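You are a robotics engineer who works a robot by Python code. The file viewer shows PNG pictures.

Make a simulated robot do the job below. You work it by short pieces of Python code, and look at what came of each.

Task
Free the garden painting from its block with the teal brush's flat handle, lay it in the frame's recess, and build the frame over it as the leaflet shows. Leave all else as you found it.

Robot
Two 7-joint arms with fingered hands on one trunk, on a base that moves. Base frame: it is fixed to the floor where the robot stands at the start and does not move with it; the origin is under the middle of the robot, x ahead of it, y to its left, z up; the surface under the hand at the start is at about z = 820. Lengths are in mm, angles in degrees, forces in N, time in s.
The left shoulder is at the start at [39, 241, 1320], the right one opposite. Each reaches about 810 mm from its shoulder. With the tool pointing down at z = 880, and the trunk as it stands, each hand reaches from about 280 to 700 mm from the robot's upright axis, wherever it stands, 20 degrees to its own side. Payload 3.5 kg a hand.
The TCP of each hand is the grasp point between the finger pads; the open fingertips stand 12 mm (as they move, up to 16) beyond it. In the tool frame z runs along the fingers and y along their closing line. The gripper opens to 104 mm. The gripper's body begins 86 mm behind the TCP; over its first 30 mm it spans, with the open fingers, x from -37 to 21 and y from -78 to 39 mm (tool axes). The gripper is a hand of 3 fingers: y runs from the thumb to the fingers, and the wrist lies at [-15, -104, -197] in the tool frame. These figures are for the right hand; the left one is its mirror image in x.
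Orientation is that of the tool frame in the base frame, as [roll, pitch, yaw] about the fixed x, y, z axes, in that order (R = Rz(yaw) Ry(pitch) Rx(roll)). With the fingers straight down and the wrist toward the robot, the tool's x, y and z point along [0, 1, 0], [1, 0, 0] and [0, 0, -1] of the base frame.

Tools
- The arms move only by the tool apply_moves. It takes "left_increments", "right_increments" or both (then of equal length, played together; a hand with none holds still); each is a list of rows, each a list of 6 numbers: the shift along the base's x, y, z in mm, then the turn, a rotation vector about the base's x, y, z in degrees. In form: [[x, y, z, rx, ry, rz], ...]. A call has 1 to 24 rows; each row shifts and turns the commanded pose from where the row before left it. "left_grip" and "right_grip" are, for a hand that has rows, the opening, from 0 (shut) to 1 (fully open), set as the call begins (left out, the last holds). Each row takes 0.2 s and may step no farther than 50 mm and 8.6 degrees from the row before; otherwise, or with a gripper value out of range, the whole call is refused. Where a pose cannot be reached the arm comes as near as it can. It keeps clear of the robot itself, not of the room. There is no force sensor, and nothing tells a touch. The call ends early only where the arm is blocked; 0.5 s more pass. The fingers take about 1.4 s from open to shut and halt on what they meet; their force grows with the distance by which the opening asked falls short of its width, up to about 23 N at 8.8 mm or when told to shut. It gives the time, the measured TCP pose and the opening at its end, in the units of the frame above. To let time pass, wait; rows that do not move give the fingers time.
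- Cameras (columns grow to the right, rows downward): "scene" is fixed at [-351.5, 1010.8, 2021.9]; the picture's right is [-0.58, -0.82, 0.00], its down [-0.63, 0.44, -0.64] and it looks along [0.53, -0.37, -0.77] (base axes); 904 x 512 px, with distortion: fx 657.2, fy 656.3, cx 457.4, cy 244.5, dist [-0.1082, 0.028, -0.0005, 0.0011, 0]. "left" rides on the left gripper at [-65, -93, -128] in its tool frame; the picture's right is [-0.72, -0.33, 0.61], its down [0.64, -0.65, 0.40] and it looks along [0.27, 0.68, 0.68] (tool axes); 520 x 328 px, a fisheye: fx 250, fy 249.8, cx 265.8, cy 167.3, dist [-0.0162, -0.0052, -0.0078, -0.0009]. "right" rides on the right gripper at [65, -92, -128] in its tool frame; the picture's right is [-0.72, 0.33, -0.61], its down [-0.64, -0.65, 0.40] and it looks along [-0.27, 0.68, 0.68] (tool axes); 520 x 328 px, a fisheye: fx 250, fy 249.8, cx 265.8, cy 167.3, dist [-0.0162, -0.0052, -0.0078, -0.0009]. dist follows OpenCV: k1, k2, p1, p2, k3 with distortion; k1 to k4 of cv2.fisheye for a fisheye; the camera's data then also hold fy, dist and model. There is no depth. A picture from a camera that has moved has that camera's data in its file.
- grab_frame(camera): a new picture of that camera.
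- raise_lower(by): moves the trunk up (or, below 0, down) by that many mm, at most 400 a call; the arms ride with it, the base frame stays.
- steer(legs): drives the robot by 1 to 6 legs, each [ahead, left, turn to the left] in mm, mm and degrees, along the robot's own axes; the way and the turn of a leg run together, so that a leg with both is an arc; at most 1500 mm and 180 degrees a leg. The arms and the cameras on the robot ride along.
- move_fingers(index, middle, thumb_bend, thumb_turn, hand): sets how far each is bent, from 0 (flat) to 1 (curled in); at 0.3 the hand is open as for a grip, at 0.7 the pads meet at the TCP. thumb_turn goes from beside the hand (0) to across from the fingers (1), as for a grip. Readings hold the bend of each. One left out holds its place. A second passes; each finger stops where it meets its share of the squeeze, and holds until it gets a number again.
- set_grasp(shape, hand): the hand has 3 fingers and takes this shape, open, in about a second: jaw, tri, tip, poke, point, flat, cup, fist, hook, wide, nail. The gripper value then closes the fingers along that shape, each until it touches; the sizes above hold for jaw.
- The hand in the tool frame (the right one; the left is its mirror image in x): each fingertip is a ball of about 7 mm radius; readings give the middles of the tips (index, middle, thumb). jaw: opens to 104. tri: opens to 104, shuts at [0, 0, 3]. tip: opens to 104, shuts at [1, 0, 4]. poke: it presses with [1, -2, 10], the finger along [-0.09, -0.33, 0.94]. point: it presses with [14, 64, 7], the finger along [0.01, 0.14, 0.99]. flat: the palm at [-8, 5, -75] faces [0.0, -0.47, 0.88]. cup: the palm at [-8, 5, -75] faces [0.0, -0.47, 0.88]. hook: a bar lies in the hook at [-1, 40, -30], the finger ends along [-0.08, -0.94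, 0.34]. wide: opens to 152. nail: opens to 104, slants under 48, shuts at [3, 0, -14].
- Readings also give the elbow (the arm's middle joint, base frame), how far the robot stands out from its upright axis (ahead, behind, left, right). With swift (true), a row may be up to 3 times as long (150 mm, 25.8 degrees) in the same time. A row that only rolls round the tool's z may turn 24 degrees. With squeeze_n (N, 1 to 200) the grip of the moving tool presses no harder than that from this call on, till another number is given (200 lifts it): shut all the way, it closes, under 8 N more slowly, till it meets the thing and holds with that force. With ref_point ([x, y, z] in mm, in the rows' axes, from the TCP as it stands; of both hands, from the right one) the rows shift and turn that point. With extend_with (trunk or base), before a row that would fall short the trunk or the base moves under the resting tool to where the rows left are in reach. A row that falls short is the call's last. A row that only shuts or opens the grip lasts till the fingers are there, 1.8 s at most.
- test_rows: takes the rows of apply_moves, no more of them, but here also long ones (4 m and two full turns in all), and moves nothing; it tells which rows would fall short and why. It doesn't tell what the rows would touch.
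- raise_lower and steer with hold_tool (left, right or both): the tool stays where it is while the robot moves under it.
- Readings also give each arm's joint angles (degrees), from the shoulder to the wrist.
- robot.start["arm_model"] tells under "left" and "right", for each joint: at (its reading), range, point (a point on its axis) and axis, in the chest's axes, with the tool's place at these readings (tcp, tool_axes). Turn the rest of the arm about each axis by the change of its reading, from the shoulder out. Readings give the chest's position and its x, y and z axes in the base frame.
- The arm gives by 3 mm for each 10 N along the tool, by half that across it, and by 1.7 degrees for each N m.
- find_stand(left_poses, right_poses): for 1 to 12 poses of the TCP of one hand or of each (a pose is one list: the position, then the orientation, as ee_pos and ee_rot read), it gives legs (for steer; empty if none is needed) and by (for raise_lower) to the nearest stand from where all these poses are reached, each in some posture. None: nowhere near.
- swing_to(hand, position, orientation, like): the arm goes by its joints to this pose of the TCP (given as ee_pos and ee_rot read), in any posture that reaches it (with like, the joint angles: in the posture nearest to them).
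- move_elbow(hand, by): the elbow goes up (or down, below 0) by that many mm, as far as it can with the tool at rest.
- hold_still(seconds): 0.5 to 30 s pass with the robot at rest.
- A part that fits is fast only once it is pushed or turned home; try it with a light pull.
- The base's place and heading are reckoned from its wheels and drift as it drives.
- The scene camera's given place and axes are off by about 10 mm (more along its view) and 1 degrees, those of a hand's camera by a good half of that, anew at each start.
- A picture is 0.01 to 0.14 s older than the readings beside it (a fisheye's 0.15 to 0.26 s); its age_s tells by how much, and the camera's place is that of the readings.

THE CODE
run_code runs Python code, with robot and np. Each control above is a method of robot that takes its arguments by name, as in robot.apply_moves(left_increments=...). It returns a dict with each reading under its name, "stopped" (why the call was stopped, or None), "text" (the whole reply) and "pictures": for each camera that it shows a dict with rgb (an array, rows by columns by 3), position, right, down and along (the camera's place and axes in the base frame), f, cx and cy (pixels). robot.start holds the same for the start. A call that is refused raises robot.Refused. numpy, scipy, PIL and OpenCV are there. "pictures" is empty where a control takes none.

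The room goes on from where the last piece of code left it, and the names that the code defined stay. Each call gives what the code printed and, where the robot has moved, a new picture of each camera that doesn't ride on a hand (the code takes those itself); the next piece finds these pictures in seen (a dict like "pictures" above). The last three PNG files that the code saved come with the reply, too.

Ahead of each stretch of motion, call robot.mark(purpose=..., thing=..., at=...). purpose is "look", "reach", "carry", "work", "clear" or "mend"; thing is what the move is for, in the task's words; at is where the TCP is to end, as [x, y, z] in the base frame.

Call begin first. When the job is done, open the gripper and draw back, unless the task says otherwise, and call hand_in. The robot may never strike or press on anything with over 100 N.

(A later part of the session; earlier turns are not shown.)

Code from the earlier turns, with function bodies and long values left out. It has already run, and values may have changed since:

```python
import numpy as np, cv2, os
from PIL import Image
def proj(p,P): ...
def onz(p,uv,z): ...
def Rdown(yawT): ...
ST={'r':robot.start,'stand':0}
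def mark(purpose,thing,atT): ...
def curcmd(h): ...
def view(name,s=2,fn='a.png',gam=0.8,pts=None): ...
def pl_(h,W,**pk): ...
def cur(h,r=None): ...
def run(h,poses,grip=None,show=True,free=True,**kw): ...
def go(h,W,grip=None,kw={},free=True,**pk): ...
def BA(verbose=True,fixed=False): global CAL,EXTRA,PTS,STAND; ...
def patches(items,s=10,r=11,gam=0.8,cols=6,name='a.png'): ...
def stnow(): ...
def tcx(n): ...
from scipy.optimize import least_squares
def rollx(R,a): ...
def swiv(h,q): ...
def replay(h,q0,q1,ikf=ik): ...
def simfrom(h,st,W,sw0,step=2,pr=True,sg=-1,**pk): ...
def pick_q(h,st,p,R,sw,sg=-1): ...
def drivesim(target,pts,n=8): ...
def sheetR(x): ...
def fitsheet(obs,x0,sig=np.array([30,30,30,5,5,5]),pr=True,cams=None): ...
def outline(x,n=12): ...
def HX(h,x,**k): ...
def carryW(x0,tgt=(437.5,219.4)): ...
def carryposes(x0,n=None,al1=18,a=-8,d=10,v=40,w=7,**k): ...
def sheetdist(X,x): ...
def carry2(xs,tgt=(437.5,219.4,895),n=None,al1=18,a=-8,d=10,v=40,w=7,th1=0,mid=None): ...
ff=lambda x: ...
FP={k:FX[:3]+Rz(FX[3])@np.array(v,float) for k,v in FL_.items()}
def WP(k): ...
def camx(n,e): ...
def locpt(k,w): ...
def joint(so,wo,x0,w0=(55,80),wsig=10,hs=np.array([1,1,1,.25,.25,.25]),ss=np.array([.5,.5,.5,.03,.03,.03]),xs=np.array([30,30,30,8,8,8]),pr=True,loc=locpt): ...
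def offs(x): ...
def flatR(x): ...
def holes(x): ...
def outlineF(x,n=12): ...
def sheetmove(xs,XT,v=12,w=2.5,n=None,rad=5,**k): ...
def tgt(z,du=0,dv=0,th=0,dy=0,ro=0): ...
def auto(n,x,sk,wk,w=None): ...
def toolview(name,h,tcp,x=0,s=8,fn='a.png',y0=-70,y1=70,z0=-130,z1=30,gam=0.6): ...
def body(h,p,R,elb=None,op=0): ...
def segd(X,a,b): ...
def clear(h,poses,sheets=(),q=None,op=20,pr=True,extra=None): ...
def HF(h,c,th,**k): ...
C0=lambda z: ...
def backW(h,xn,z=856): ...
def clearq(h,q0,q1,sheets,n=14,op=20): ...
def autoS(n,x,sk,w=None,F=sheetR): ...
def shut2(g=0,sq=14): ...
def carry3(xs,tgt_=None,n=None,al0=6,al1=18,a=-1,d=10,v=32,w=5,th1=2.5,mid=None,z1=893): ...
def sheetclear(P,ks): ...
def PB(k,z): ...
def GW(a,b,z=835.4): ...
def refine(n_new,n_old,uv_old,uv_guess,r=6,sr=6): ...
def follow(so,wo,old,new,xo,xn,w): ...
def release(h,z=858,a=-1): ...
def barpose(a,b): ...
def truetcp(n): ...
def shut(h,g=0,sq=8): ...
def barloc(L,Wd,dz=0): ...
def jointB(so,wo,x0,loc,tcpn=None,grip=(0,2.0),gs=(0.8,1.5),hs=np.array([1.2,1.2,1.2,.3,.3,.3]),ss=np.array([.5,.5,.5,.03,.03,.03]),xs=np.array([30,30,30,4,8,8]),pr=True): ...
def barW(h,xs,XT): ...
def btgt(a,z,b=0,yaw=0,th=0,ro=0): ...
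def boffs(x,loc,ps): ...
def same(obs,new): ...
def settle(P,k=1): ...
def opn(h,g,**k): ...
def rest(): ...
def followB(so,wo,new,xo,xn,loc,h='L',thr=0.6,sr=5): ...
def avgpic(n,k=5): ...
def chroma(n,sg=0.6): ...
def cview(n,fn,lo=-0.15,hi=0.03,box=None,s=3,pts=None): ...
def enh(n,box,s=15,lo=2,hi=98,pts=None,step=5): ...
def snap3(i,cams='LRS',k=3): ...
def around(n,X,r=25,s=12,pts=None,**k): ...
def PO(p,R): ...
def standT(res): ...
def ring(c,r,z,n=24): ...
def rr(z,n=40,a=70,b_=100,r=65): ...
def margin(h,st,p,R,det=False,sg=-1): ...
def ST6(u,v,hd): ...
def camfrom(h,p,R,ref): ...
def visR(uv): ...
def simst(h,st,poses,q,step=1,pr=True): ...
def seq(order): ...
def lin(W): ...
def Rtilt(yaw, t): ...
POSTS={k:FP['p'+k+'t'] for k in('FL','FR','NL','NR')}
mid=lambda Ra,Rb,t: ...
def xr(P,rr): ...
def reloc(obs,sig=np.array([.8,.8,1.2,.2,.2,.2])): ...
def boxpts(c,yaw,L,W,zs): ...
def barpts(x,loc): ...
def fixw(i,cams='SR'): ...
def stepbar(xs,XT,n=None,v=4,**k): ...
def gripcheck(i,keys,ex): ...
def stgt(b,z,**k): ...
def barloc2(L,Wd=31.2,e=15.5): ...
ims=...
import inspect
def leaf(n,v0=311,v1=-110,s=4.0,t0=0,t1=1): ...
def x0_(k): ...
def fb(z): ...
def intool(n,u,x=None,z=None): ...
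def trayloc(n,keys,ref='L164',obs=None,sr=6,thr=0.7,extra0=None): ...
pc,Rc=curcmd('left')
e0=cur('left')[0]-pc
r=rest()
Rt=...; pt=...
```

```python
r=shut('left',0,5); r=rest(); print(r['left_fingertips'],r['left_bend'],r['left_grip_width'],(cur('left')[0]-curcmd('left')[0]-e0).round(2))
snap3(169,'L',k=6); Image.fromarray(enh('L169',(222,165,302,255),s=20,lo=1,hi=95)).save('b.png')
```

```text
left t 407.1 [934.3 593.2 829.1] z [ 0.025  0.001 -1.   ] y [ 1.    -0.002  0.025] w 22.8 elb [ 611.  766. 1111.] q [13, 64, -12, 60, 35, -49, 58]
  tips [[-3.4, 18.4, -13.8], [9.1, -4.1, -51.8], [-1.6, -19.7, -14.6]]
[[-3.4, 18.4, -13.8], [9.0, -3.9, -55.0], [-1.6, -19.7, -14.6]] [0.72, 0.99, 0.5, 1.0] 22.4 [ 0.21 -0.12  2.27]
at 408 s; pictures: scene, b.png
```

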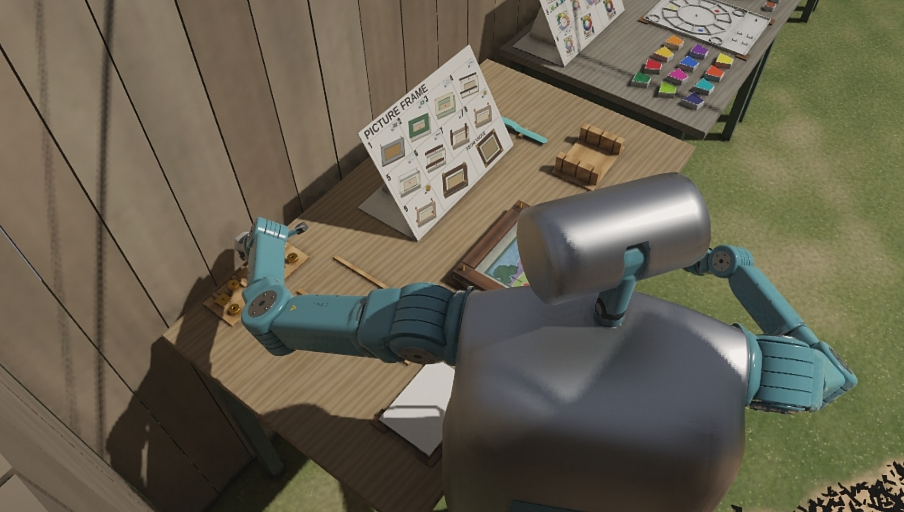

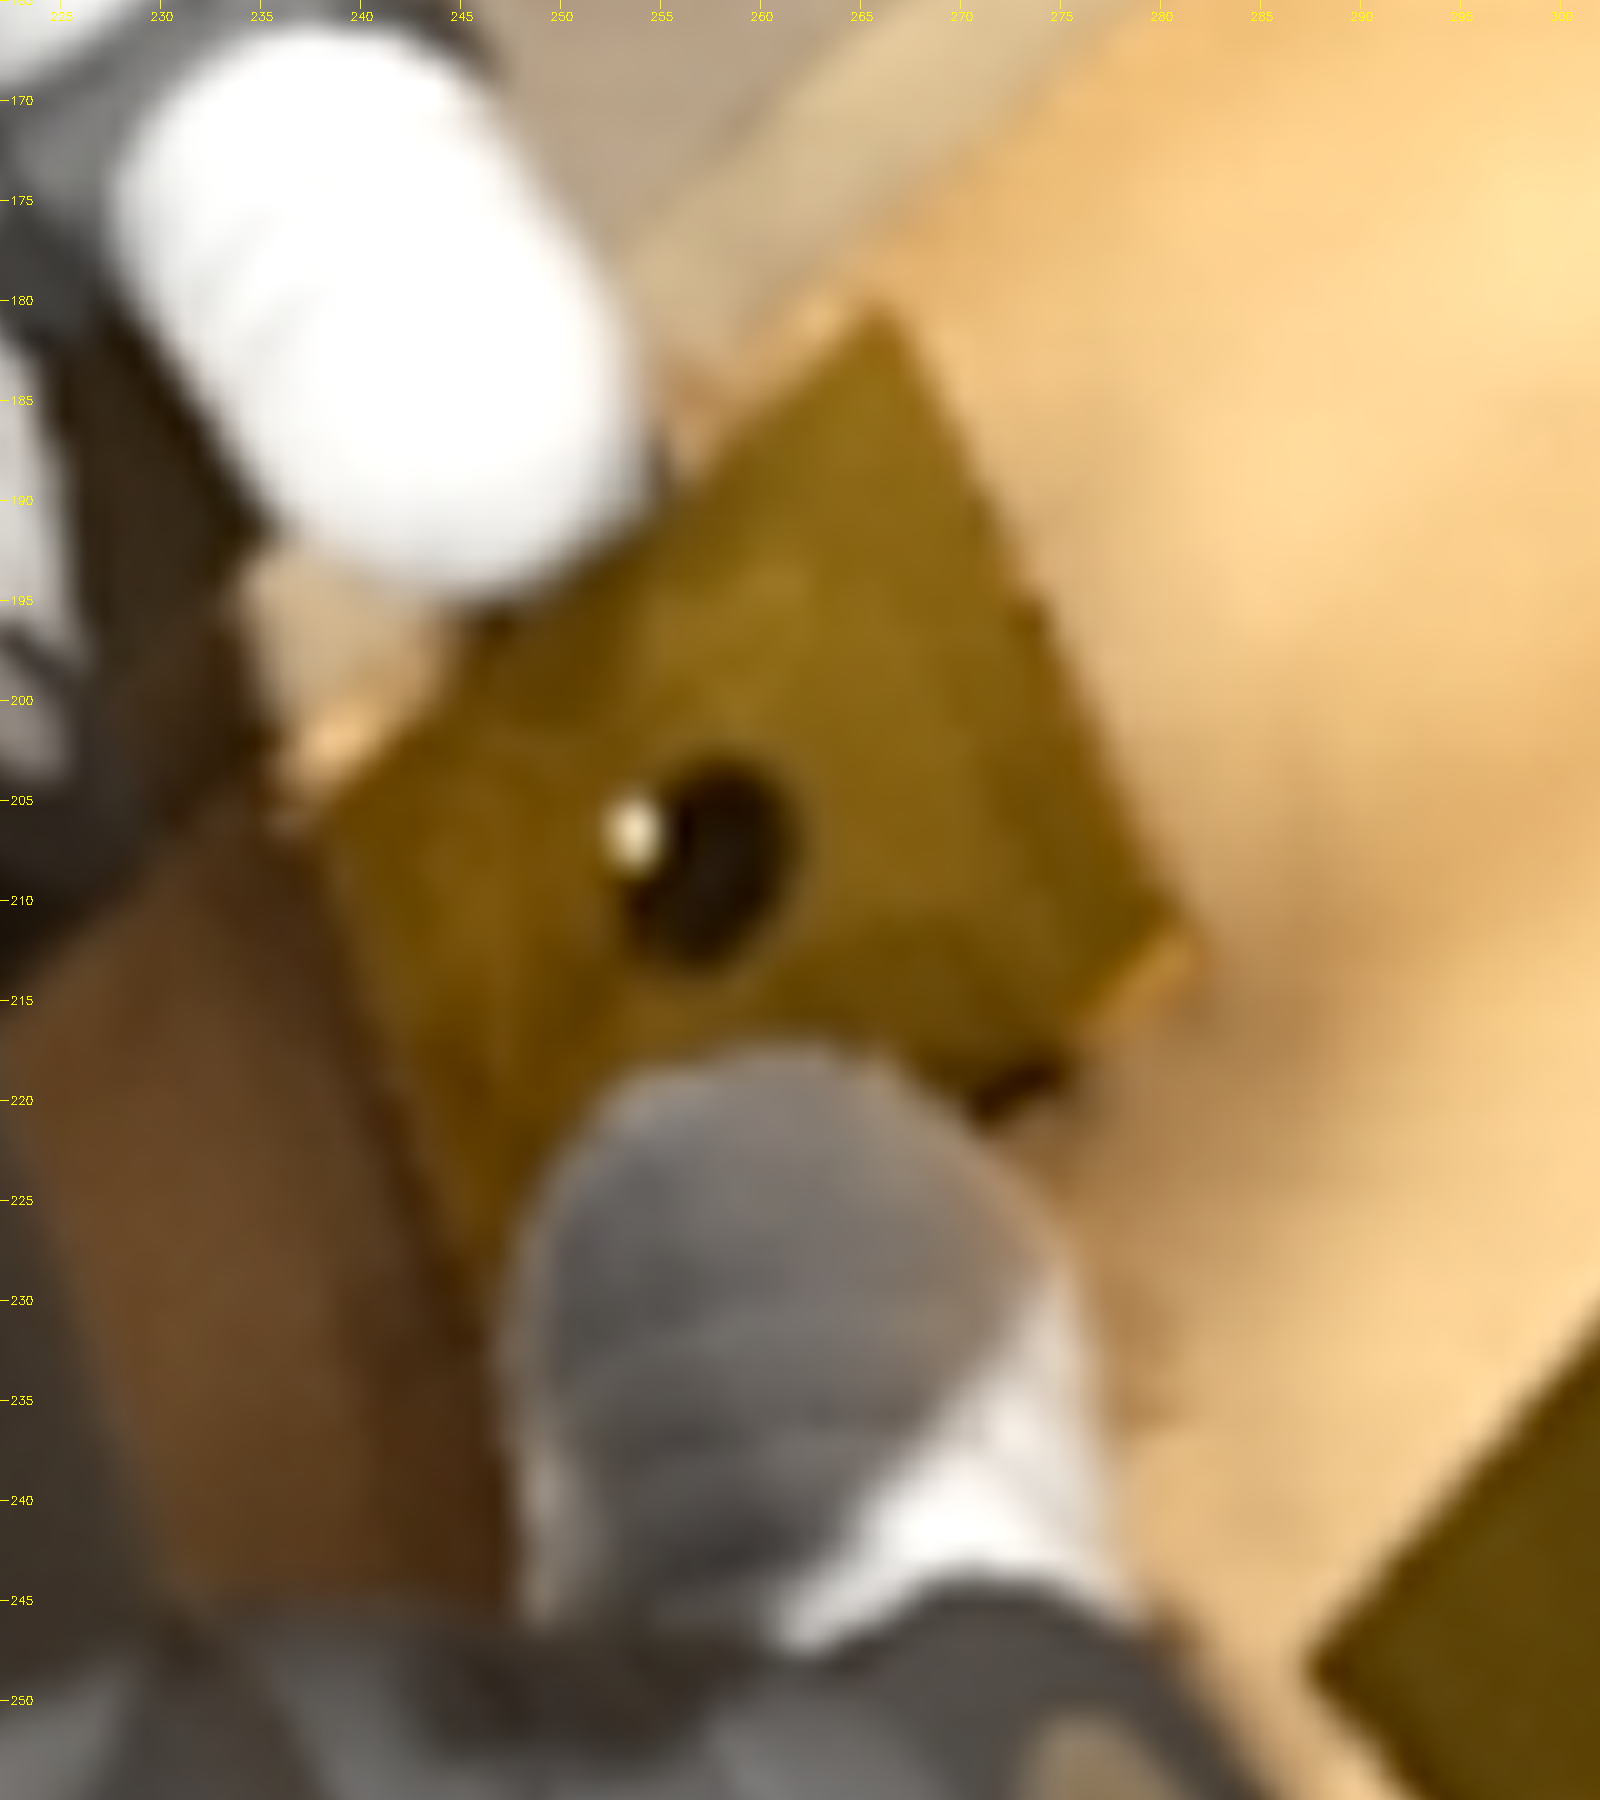

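```python
mark('carry','corner plate',tuple(POSTS['FR']+[0,0,-20]))
pc,Rc=curcmd('left')
r=run('left',[(pc+[0,0,z],Rc) for z in (4,11,19)],free=False); r=rest(); print(r['left_fingertips'],r['left_bend'],r['left_grip_width'],(cur('left')[0]-curcmd('left')[0]-e0).round(2))
snap3(170,'L',k=6); Image.fromarray(enh('L170',(222,165,302,255),s=20,lo=1,hi=95)).save('b.png')
```

```text
left t 408.6 [934.5 592.5 846.4] z [ 0.024  0.    -1.   ] y [ 1.    -0.001  0.024] w 22.4 elb [ 615.  772. 1118.] q [11, 66, -10, 64, 36, -52, 59]
   err [ 0.8 -0.2 -0. ] [ 0.01  0.08 -0.17]
[[-3.4, 18.9, -12.8], [9.6, -3.4, -56.9], [-1.6, -19.7, -14.6]] [0.72, 1.0, 0.5, 1.0] 22.4 [ 0.6  -0.5   0.38]
at 409 s; pictures: scene, b.png
```

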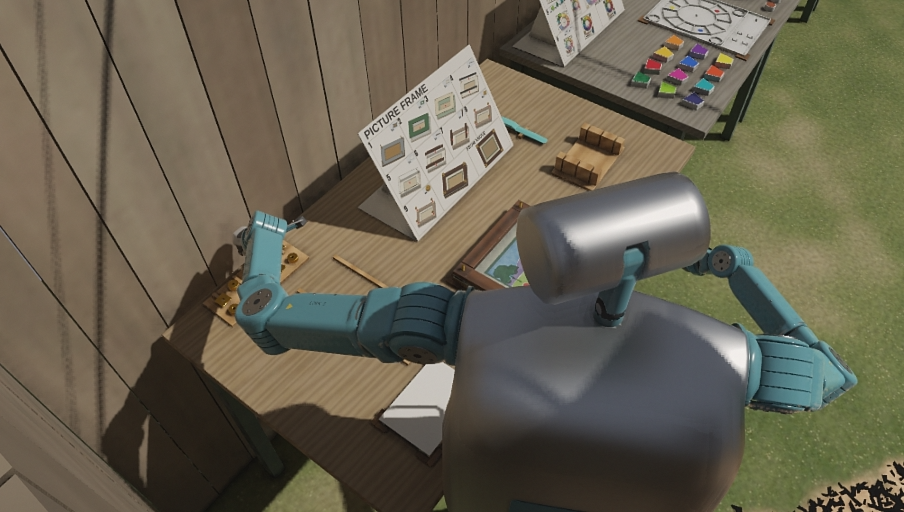

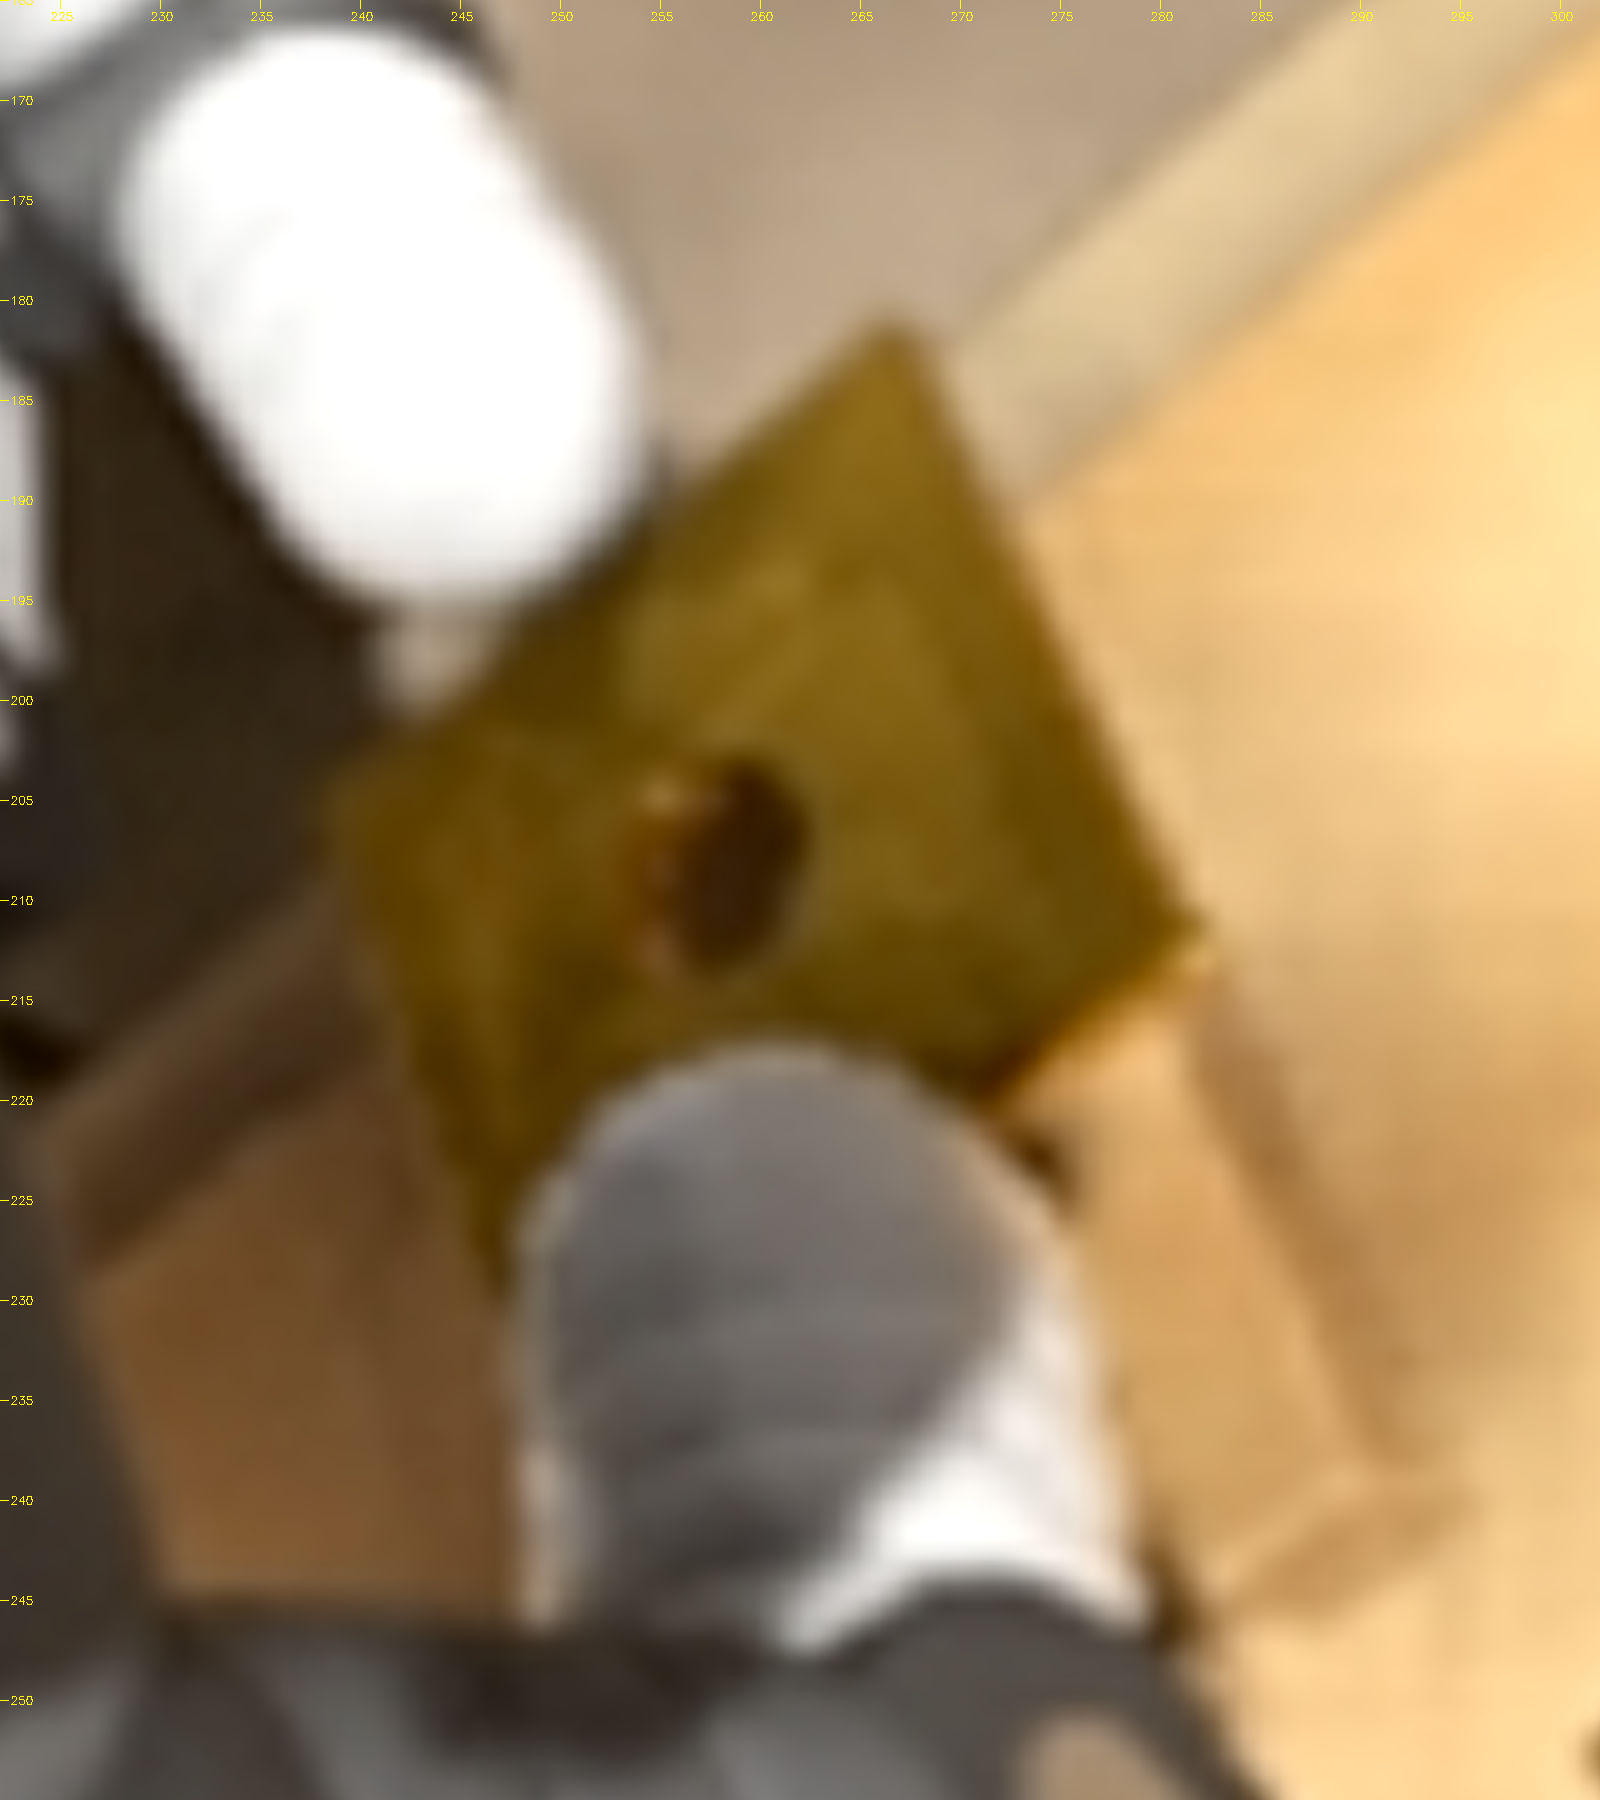

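```python
HS=13.6
def plloc(k):
    # plate frame: origin at top-face centre, axes as the table's when gripped at yaw 0 (F: index side, N: thumb side, R: camera side)
    if not isinstance(k,str): return np.array(k,float)
    return np.array({'h':(0,0,0),'hm':(0,0,-0.8),'FR':(HS,-HS,0),'FL':(HS,HS,0),'NR':(-HS,-HS,-0.8),'NL':(-HS,HS,0),'NRb':(-HS,-HS,-1.6),'FLm':(HS,HS,-.8),'NLm':(-HS,HS,-.8),'FRm':(HS,-HS,-.8)}[k],float)
pt,Rt=trayloc('L169',['tFR','tNR','P1FR','P1NR','P4FR','P4NR','P4NL','P4FL','N3','P3','rg1NR'],extra0=EXTRA['L168'])
def fitpl(n,obs,x0,sig=(3,3,0.3,3,1.5,1.5)):
    c=tcx(n); x0=np.array(x0,float)
    s=least_squares(lambda x: np.r_[np.concatenate([(proj(c,x[:3]+flatR(x)@plloc(k))[0]-u)/0.4 for k,u in obs]),(x-x0)/sig],x0); print(s.x.round(2),(s.fun[:2*len(obs)]*0.4).round(1)); return s.x
x169=fitpl('L169',[('hm',(257.6,208.2)),('FR',(266.2,179.8)),('NR',(282.6,212.3)),('FL',(237,206))],[932.8,589.2,838,0,0,0])
print('in tool',(Rt.T@(x169[:3]-pt)).round(2))
pt,Rt=trayloc('L170',['tFR','tNR','P1FR','P1NR','P4FR','P4NR','P4NL','P4FL','N3','P3','rg1NR'],extra0=EXTRA['L169'])
x170=fitpl('L170',[('hm',(258.4,208.4)),('FR',(266.9,180.4)),('NR',(283.2,212.3)),('FL',(237.5,205.6))],np.r_[pt+Rt@[-2,0.7,-7.1],0,0,0])
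INH=(Rt.T@(x170[:3]-pt),Rt.T@flatR(x170)); print(INH)
def handfor(x,inh): R=flatR(x)@inh[1].T; return np.array(x[:3],float)-R@inh[0],R
xt=np.r_[POSTS['FL'][:2],872.7+1.6+5,-90.12,0,0]; ph,Rh=handfor(xt,INH); print(ph,Rh.round(3))
pc,Rc=curcmd('left'); q=ST['r']['left_joint angles']
W=[(pc+[-8,-3,28],Rc),((780,480,895),Rdown(-12)),((620,385,897),Rdown(-50)),(ph+[0,0,22],Rh),(ph,Rh)]
P=pl_('left',W,v=30,w=6,rad=30,vend=7); print(len(P)); print(simst('left',stnow(),P,q,step=2))
```

```text
tFR [352.  103.4] [1.3 0.5] 0.87 | tNR [455.5 212.6] [0. 0.] 0.98 | P1FR [336.  118.7] [ 0.  -0.7] 0.98 | P1NR [360.2 144.5] [-0.2 -0.7] 0.93 | P4FR [317.5 213. ] [-0.3 -0.3] 1.0 | P4NR [349.5 243.7] [0.2 0. ] 0.96 | P4NL [314.8 281.7] [0.3 0. ] 0.99 | P4FL [287.4 248.1] [ 0.2 -0. ] 0.86 | N3 [212.7 316.6] [ 0.  -0.2] 0.92 | rg1NR [356.8 168. ] [0.2 0. ] 0.93 | 
L169 extra [ 1.51 -0.19 -3.01  0.06  0.    0.16] res 1.11
true [932.2 590.7 847.5] cmd [933.7 592.7 846.4] off [-1.6 -2.   1.1] rot [-0.1   0.06  0.02]
[932.54 589.38 838.17   1.63   1.08   1.3 ] [ 0.8  0.4 -0.6  0.8 -0.3 -0.3  0.2 -0.9]
in tool [-1.32  0.13  9.38]
tFR [359.4 117.7] [ 0.2 -0. ] 0.92 | tNR [453.3 221.4] [ 0.2 -0.5] 0.99 | P1FR [346.1 133.6] [-0.  -0.8] 0.98 | P1NR [368.8 159.4] [-0.3 -0.5] 0.98 | P4FR [329.5 221. ] [-0.  -0.2] 1.0 | P4NR [358.8 248.2] [ 0.2 -0.7] 0.98 | P4NL [327.7 283. ] [ 0.5 -0.3] 0.99 | P4FL [301.3 252.8] [ 0.  -0.3] 0.99 | N3 [231.6 317.2] [ 0.2 -0.3] 0.95 | rg1NR [365.6 180.5] [ 0.3 -0.2] 0.91 | 
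L170 extra [ 1.36  0.04 -2.98  0.05 -0.03  0.11] res 0.4
true [932.1 590.9 847.5] cmd [933.7 592.7 846.4] off [-1.6 -1.8  1.1] rot [-0.09  0.09 -0.03]
[932.91 588.83 854.74   1.48   0.83   1.91] [ 0.6  0.3 -0.6  0.4 -0.2 -0.1  0.3 -0.5]
(array([-2.06849839,  0.97209587, -7.22592318]), array([[ 0.01298421,  0.99930049, -0.03507059],
       [ 0.99991386, -0.01304356, -0.00146406],
       [-0.00192048, -0.03504856, -0.99938377]]))
[524.46548586 339.94944981 880.27430298] [[-0.035 -0.004 -0.999]
 [ 0.999 -0.013 -0.035]
 [-0.013 -1.     0.004]]
34
   [930. 591. 861.] [8, 68, -8, 68, 38, -53, 61] sw 78 td 354 e 0.0 elb [ 614.  782. 1127.] wr [ 820.  606. 1055.]
   [887. 561. 880.] [0, 72, -5, 82, 37, -59, 69] sw 82 td 362 e 0.0 elb [ 616.  797. 1144.] wr [ 780.  582. 1075.]
   [840. 525. 887.] [0, 72, -6, 93, 35, -65, 74] sw 82 td 362 e 0.0 elb [ 615.  798. 1143.] wr [ 736.  553. 1083.]
   [792. 490. 893.] [4, 70, -10, 102, 32, -72, 76] sw 78 td 349 e 0.0 elb [ 613.  790. 1131.] wr [ 692.  524. 1090.]
   [743. 458. 895.] [6, 68, -13, 110, 30, -73, 73] sw 76 td 333 e 0.0 elb [ 611.  785. 1123.] wr [ 651.  509. 1093.]
   [693. 428. 896.] [9, 66, -18, 115, 29, -73, 67] sw 74 td 308 e 0.0 elb [ 609.  777. 1112.] wr [ 613.  497. 1093.]
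   [642. 398. 897.] [14, 62, -23, 119, 28, -72, 60] sw 70 td 285 e 0.0 elb [ 605.  761. 1096.] wr [ 579.  483. 1094.]
   [614. 382. 897.] [20, 58, -25, 118, 35, -77, 56] sw 66 td 283 e 0.0 elb [ 603.  739. 1083.] wr [ 574.  461. 1103.]
   [602. 377. 898.] [26, 54, -25, 111, 45, -84, 56] sw 61 td 297 e 0.0 elb [ 601.  714. 1075.] wr [ 594.  437. 1113.]
   [591. 371. 899.] [30, 50, -24, 104, 53, -90, 56] sw 57 td 301 e 0.0 elb [ 598.  691. 1069.] wr [ 616.  416. 1116.]
   [580. 366. 899.] [34, 47, -24, 96, 60, -95, 57] sw 53 td 299 e 0.0 elb [ 594.  669. 1064.] wr [ 640.  398. 1112.]
   [568. 361. 900.] [37, 43, -23, 87, 66, -99, 59] sw 49 td 290 e 0.0 elb [ 589.  649. 1061.] wr [ 663.  383. 1101.]
   [557. 355. 900.] [39, 40, -22, 78, 71, -103, 61] sw 46 td 282 e 0.0 elb [ 582.  631. 1057.] wr [ 684.  372. 1084.]
   [546. 350. 901.] [41, 36, -21, 68, 75, -106, 63] sw 43 td 274 e 0.0 elb [ 575.  615. 1055.] wr [ 702.  365. 1061.]
   [535. 345. 902.] [43, 33, -20, 59, 80, -108, 65] sw 40 td 266 e 0.0 elb [ 568.  600. 1052.] wr [ 715.  362. 1033.]
   [525. 340. 900.] [44, 30, -19, 50, 83, -110, 66] sw 37 td 259 e 0.0 elb [ 560.  587. 1050.] wr [ 722.  364. 1003.]
   [524. 340. 884.] [45, 29, -20, 46, 82, -109, 63] sw 38 td 256 e 0.0 elb [ 557.  581. 1050.] wr [721. 363. 987.]
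   [524. 340. 880.] [45, 29, -20, 45, 82, -108, 62] sw 38 td 256 e 0.1 elb [ 557.  580. 1050.] wr [721. 363. 984.]
(array([  44.82353075,   29.18096324,  -19.92457333,   44.61346881,   81.51172981, -108.49335114,   61.99495409]), array([  5.,  53.,  45., 256.,  -8.,  -0.]))
at 409 s; pictures: none, as the robot has not moved
```

```python
x170c=np.r_[x170[:3],0,-0.3,0.3]
INH=(Rt.T@(x170c[:3]-pt),Rt.T@flatR(x170c))
xt=np.r_[POSTS['FL'][:2],872.7+1.6+5,0,-90.12,0]; ph,Rh=handfor(xt,INH); print(ph,Rh.round(3))
W=[(pc+[-8,-3,28],Rc),((780,480,895),Rdown(-12)),((630,390,897),Rdown(-55)),(ph+[0,0,22],Rh),(ph,Rh)]
P=pl_('left',W,v=30,w=6,rad=30,vend=7); print(len(P)); print(simst('left',stnow(),P,q,step=2))
```

```text
[533.77233258 338.93079877 872.03916962] [[ 1.     0.005 -0.007]
 [ 0.005 -1.    -0.024]
 [-0.007  0.024 -1.   ]]
24
   [930. 591. 861.] [8, 68, -8, 68, 38, -53, 61] sw 78 td 354 e 0.0 elb [ 614.  782. 1127.] wr [ 820.  606. 1055.]
   [888. 561. 880.] [0, 72, -5, 82, 37, -59, 69] sw 82 td 362 e 0.0 elb [ 616.  797. 1144.] wr [ 780.  582. 1075.]
   [840. 525. 886.] [0, 72, -6, 93, 35, -65, 74] sw 82 td 362 e 0.0 elb [ 615.  798. 1143.] wr [ 736.  553. 1083.]
   [793. 490. 893.] [4, 70, -10, 102, 32, -72, 76] sw 78 td 349 e 0.0 elb [ 613.  790. 1131.] wr [ 693.  525. 1090.]
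   [750. 462. 895.] [5, 69, -12, 109, 31, -72, 73] sw 77 td 336 e 0.0 elb [ 612.  787. 1126.] wr [ 657.  513. 1093.]
   [708. 437. 896.] [7, 68, -16, 114, 31, -69, 67] sw 76 td 319 e 0.0 elb [ 612.  784. 1122.] wr [ 628.  506. 1093.]
   [667. 412. 897.] [10, 66, -20, 117, 31, -67, 59] sw 75 td 302 e 0.0 elb [ 610.  775. 1113.] wr [ 603.  496. 1094.]
   [628. 390. 897.] [14, 64, -24, 119, 33, -65, 50] sw 72 td 289 e 0.0 elb [ 609.  764. 1103.] wr [ 583.  485. 1094.]
   [593. 371. 896.] [18, 62, -28, 120, 36, -62, 40] sw 71 td 280 e 0.0 elb [ 608.  752. 1096.] wr [ 569.  475. 1092.]
   [561. 353. 895.] [22, 60, -32, 119, 41, -59, 29] sw 69 td 274 e 0.0 elb [ 606.  738. 1089.] wr [ 558.  462. 1090.]
   [536. 340. 891.] [25, 57, -35, 117, 46, -57, 19] sw 68 td 271 e 0.0 elb [ 605.  724. 1082.] wr [ 551.  449. 1085.]
   [534. 339. 876.] [24, 56, -36, 116, 44, -55, 19] sw 68 td 269 e 0.1 elb [ 600.  723. 1075.] wr [ 550.  448. 1070.]
   [534. 339. 872.] [24, 56, -36, 115, 44, -55, 19] sw 68 td 269 e 0.0 elb [ 600.  723. 1074.] wr [ 550.  448. 1067.]
(array([ 23.86375794,  55.80488622, -36.41442917, 115.2306778 ,  43.65149207, -54.96840057,  18.89081195]), array([ 24.,  53.,  68., 269.,  -8.,  -0.]))
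at 409 s; pictures: none, as the robot has not moved
```

```python
mark('carry','corner plate',tuple(ph+[0,0,-21]))
r=run('left',P,free=False); r=rest(); print(r['left_fingertips'],r['left_grip_width'])
snap3(171,'LR',k=6); EXTRA['R171']=EXTRA['R158']; EXTRA['L171']=np.zeros(6)
view('L171',s=3,fn='a.png')
a=around('L171',POSTS['FL'],r=35,s=14,hi=97); b=around('R171',POSTS['FL'],r=20,s=24.5,hi=97); Image.fromarray(np.hstack([a,b[:a.shape[0]]])).save('b.png')
```

```text
left t 414.2 [535.1 338.7 872.4] z [-0.006 -0.026 -1.   ] y [ 0.004 -1.     0.026] w 22.2 elb [ 601.  723. 1075.] q [24, 56, -36, 115, 44, -55, 19]
   err [ 1.3 -0.2  0.4] [-0.11 -0.01 -0.04]
[[-2.8, 18.1, -13.1], [9.6, -3.4, -56.9], [-1.6, -19.7, -14.6]] 22.2
at 415 s; pictures: scene, a.png, b.png
```

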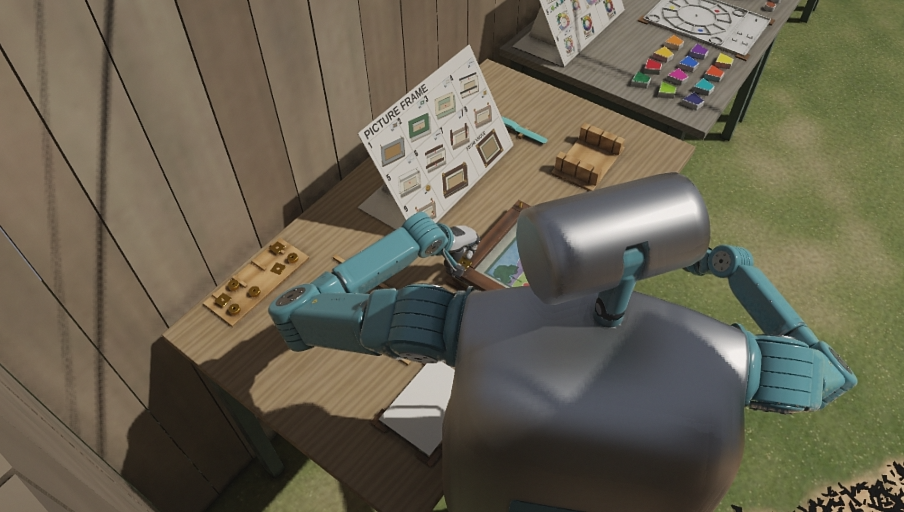

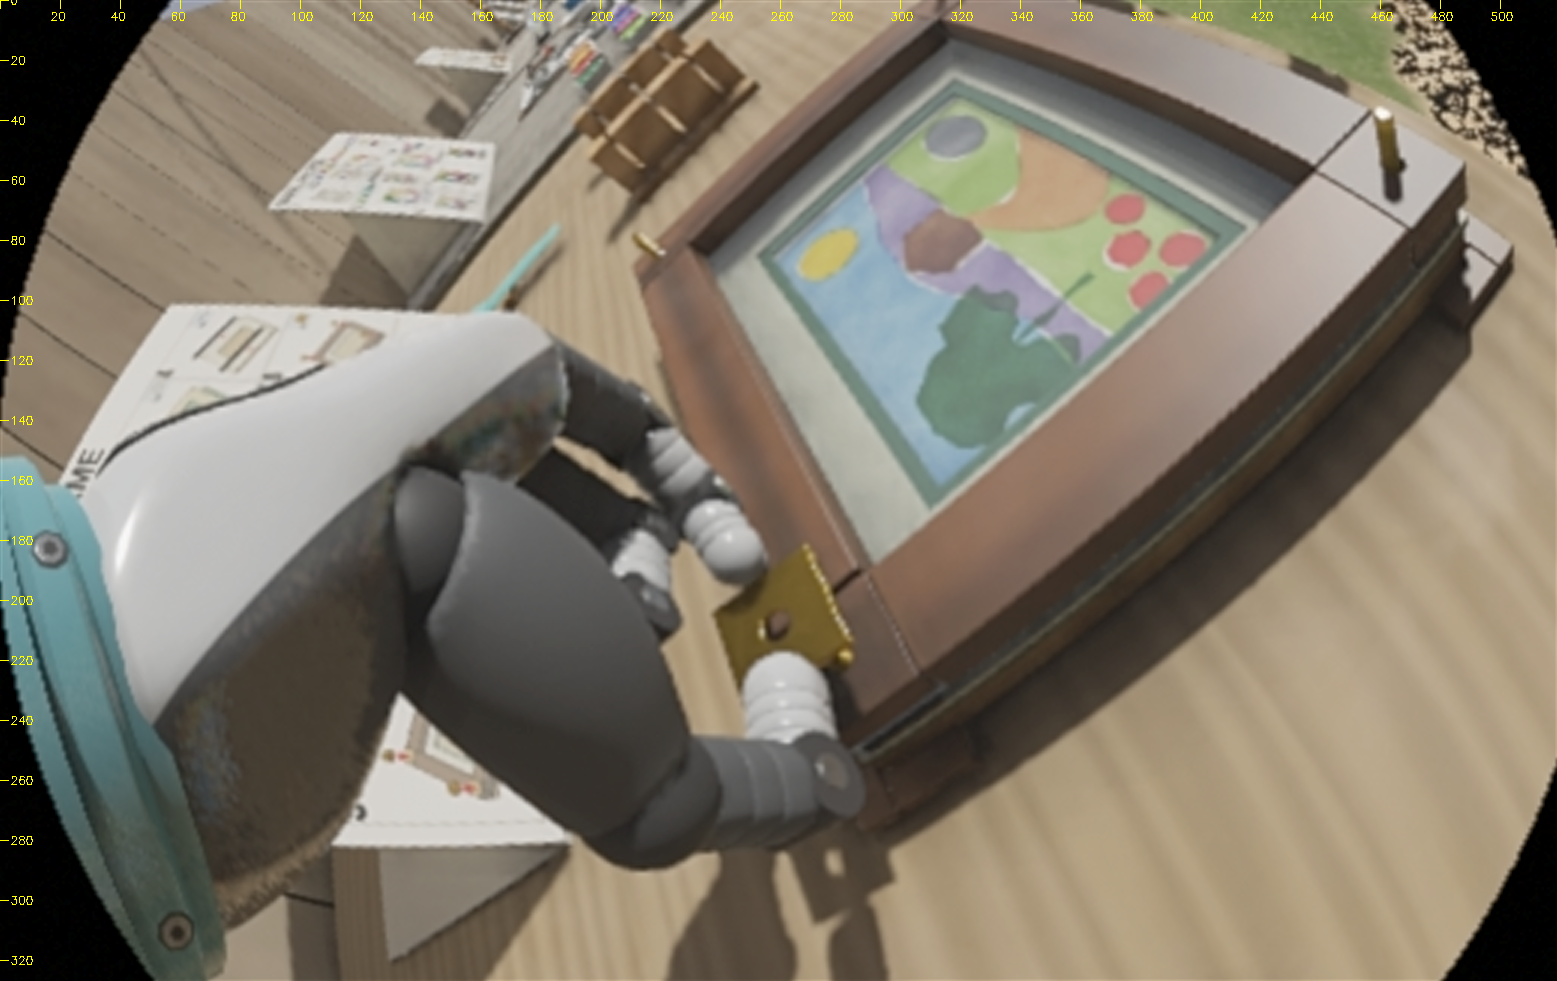

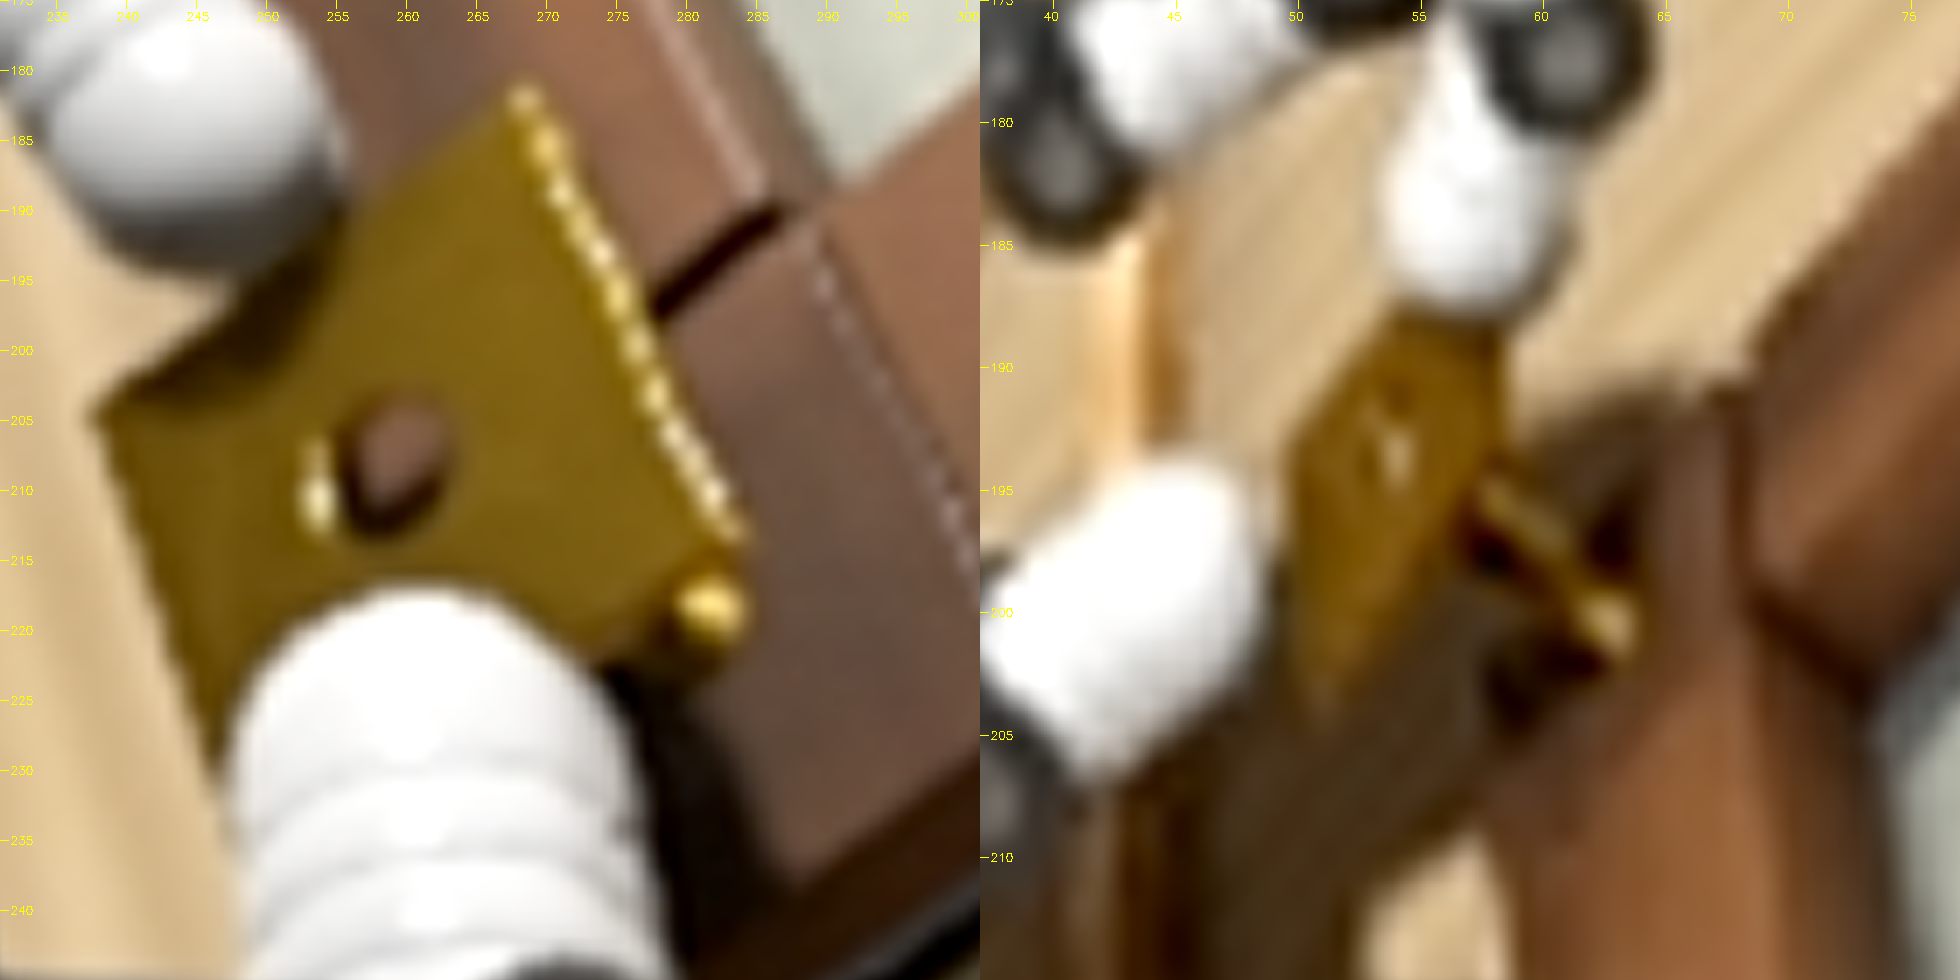

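```python
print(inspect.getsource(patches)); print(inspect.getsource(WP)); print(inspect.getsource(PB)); print(list(FP.keys()))
K=['cwTL','cwTR','cwBR','cwBL','pNLt','pFRt']
ims=[around('L171',FP[k],r=10,s=25,pts=FP[k][None]) for k in K]+[around('L171',PB('pNLb',856.4),r=10,s=25,pts=PB('pNLb',856.4)[None]),around('L171',PB('pFLb',856.4),r=10,s=25,pts=np.array([PB('pFLb',856.4),POSTS['FL']]))]
Image.fromarray(np.vstack([np.hstack(ims[:4]),np.hstack(ims[4:])])).save('a.png')
print([(k,proj(tcx('L171'),FP[k])[0].round(1)) for k in K])
```

```text
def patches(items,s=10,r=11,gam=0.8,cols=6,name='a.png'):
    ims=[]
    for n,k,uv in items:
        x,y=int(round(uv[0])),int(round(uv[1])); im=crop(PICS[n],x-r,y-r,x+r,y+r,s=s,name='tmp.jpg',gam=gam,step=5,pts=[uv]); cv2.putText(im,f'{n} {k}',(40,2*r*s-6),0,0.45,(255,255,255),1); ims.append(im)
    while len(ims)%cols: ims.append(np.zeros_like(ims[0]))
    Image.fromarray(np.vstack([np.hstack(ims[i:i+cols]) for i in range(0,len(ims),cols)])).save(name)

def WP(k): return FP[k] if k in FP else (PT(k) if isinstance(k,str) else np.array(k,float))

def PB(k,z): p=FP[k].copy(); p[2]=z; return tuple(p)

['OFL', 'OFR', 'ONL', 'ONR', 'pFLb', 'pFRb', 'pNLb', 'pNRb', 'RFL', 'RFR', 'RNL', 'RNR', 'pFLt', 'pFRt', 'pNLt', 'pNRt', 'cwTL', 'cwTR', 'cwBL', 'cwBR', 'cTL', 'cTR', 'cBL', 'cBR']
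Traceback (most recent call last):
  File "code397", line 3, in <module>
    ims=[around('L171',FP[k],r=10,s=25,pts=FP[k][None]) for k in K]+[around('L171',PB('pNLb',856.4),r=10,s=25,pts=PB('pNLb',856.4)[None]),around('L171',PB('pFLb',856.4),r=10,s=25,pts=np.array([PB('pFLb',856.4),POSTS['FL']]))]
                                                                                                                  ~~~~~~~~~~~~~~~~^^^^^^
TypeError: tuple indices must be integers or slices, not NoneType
at 415 s; pictures: none, as the robot has not moved
```

```python
def refpatch(n,items,r=10,s=24,fn='a.png'):
    ims=[]
    for k in items:
        X=WP(k); uv=proj(tcx(n),X)[0]
        if not(r<uv[0]<519-r and 2<uv[1]<327-2): print('out',k,uv.round()); continue
        im=around(n,X,r=r,s=s,pts=X[None]); cv2.putText(im,k if isinstance(k,str) else str(np.round(k).astype(int).tolist()),(40,2*r*s-8),0,0.6,(0,255,255),2); ims.append(im); print(k,uv.round(1),end=' ')
    while len(ims)%4: ims.append(np.zeros_like(ims[0]))
    Image.fromarray(np.vstack([np.hstack(ims[i:i+4]) for i in range(0,len(ims),4)])).save(fn)
refpatch('L171',['cwTL','cwTR','cwBR','cwBL','pNLt','pFRt',PB('pNLb',856.4),PB('pFLb',856.4)])
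```

```text
cwTL [310.4 167.8] cwTR [252.5  84.3] cwBR [318.3  25.8] cwBL [415.   74.9] pNLt [460.8  37.3] pFRt [212.4  77.7] (np.float64(343.7564675164699), np.float64(338.51831046386445), np.float64(856.4)) [463.3  53.8] (np.float64(531.7560518549151), np.float64(338.12297696939135), np.float64(856.4)) [280.5 217.4]
at 415 s; pictures: a.png
```

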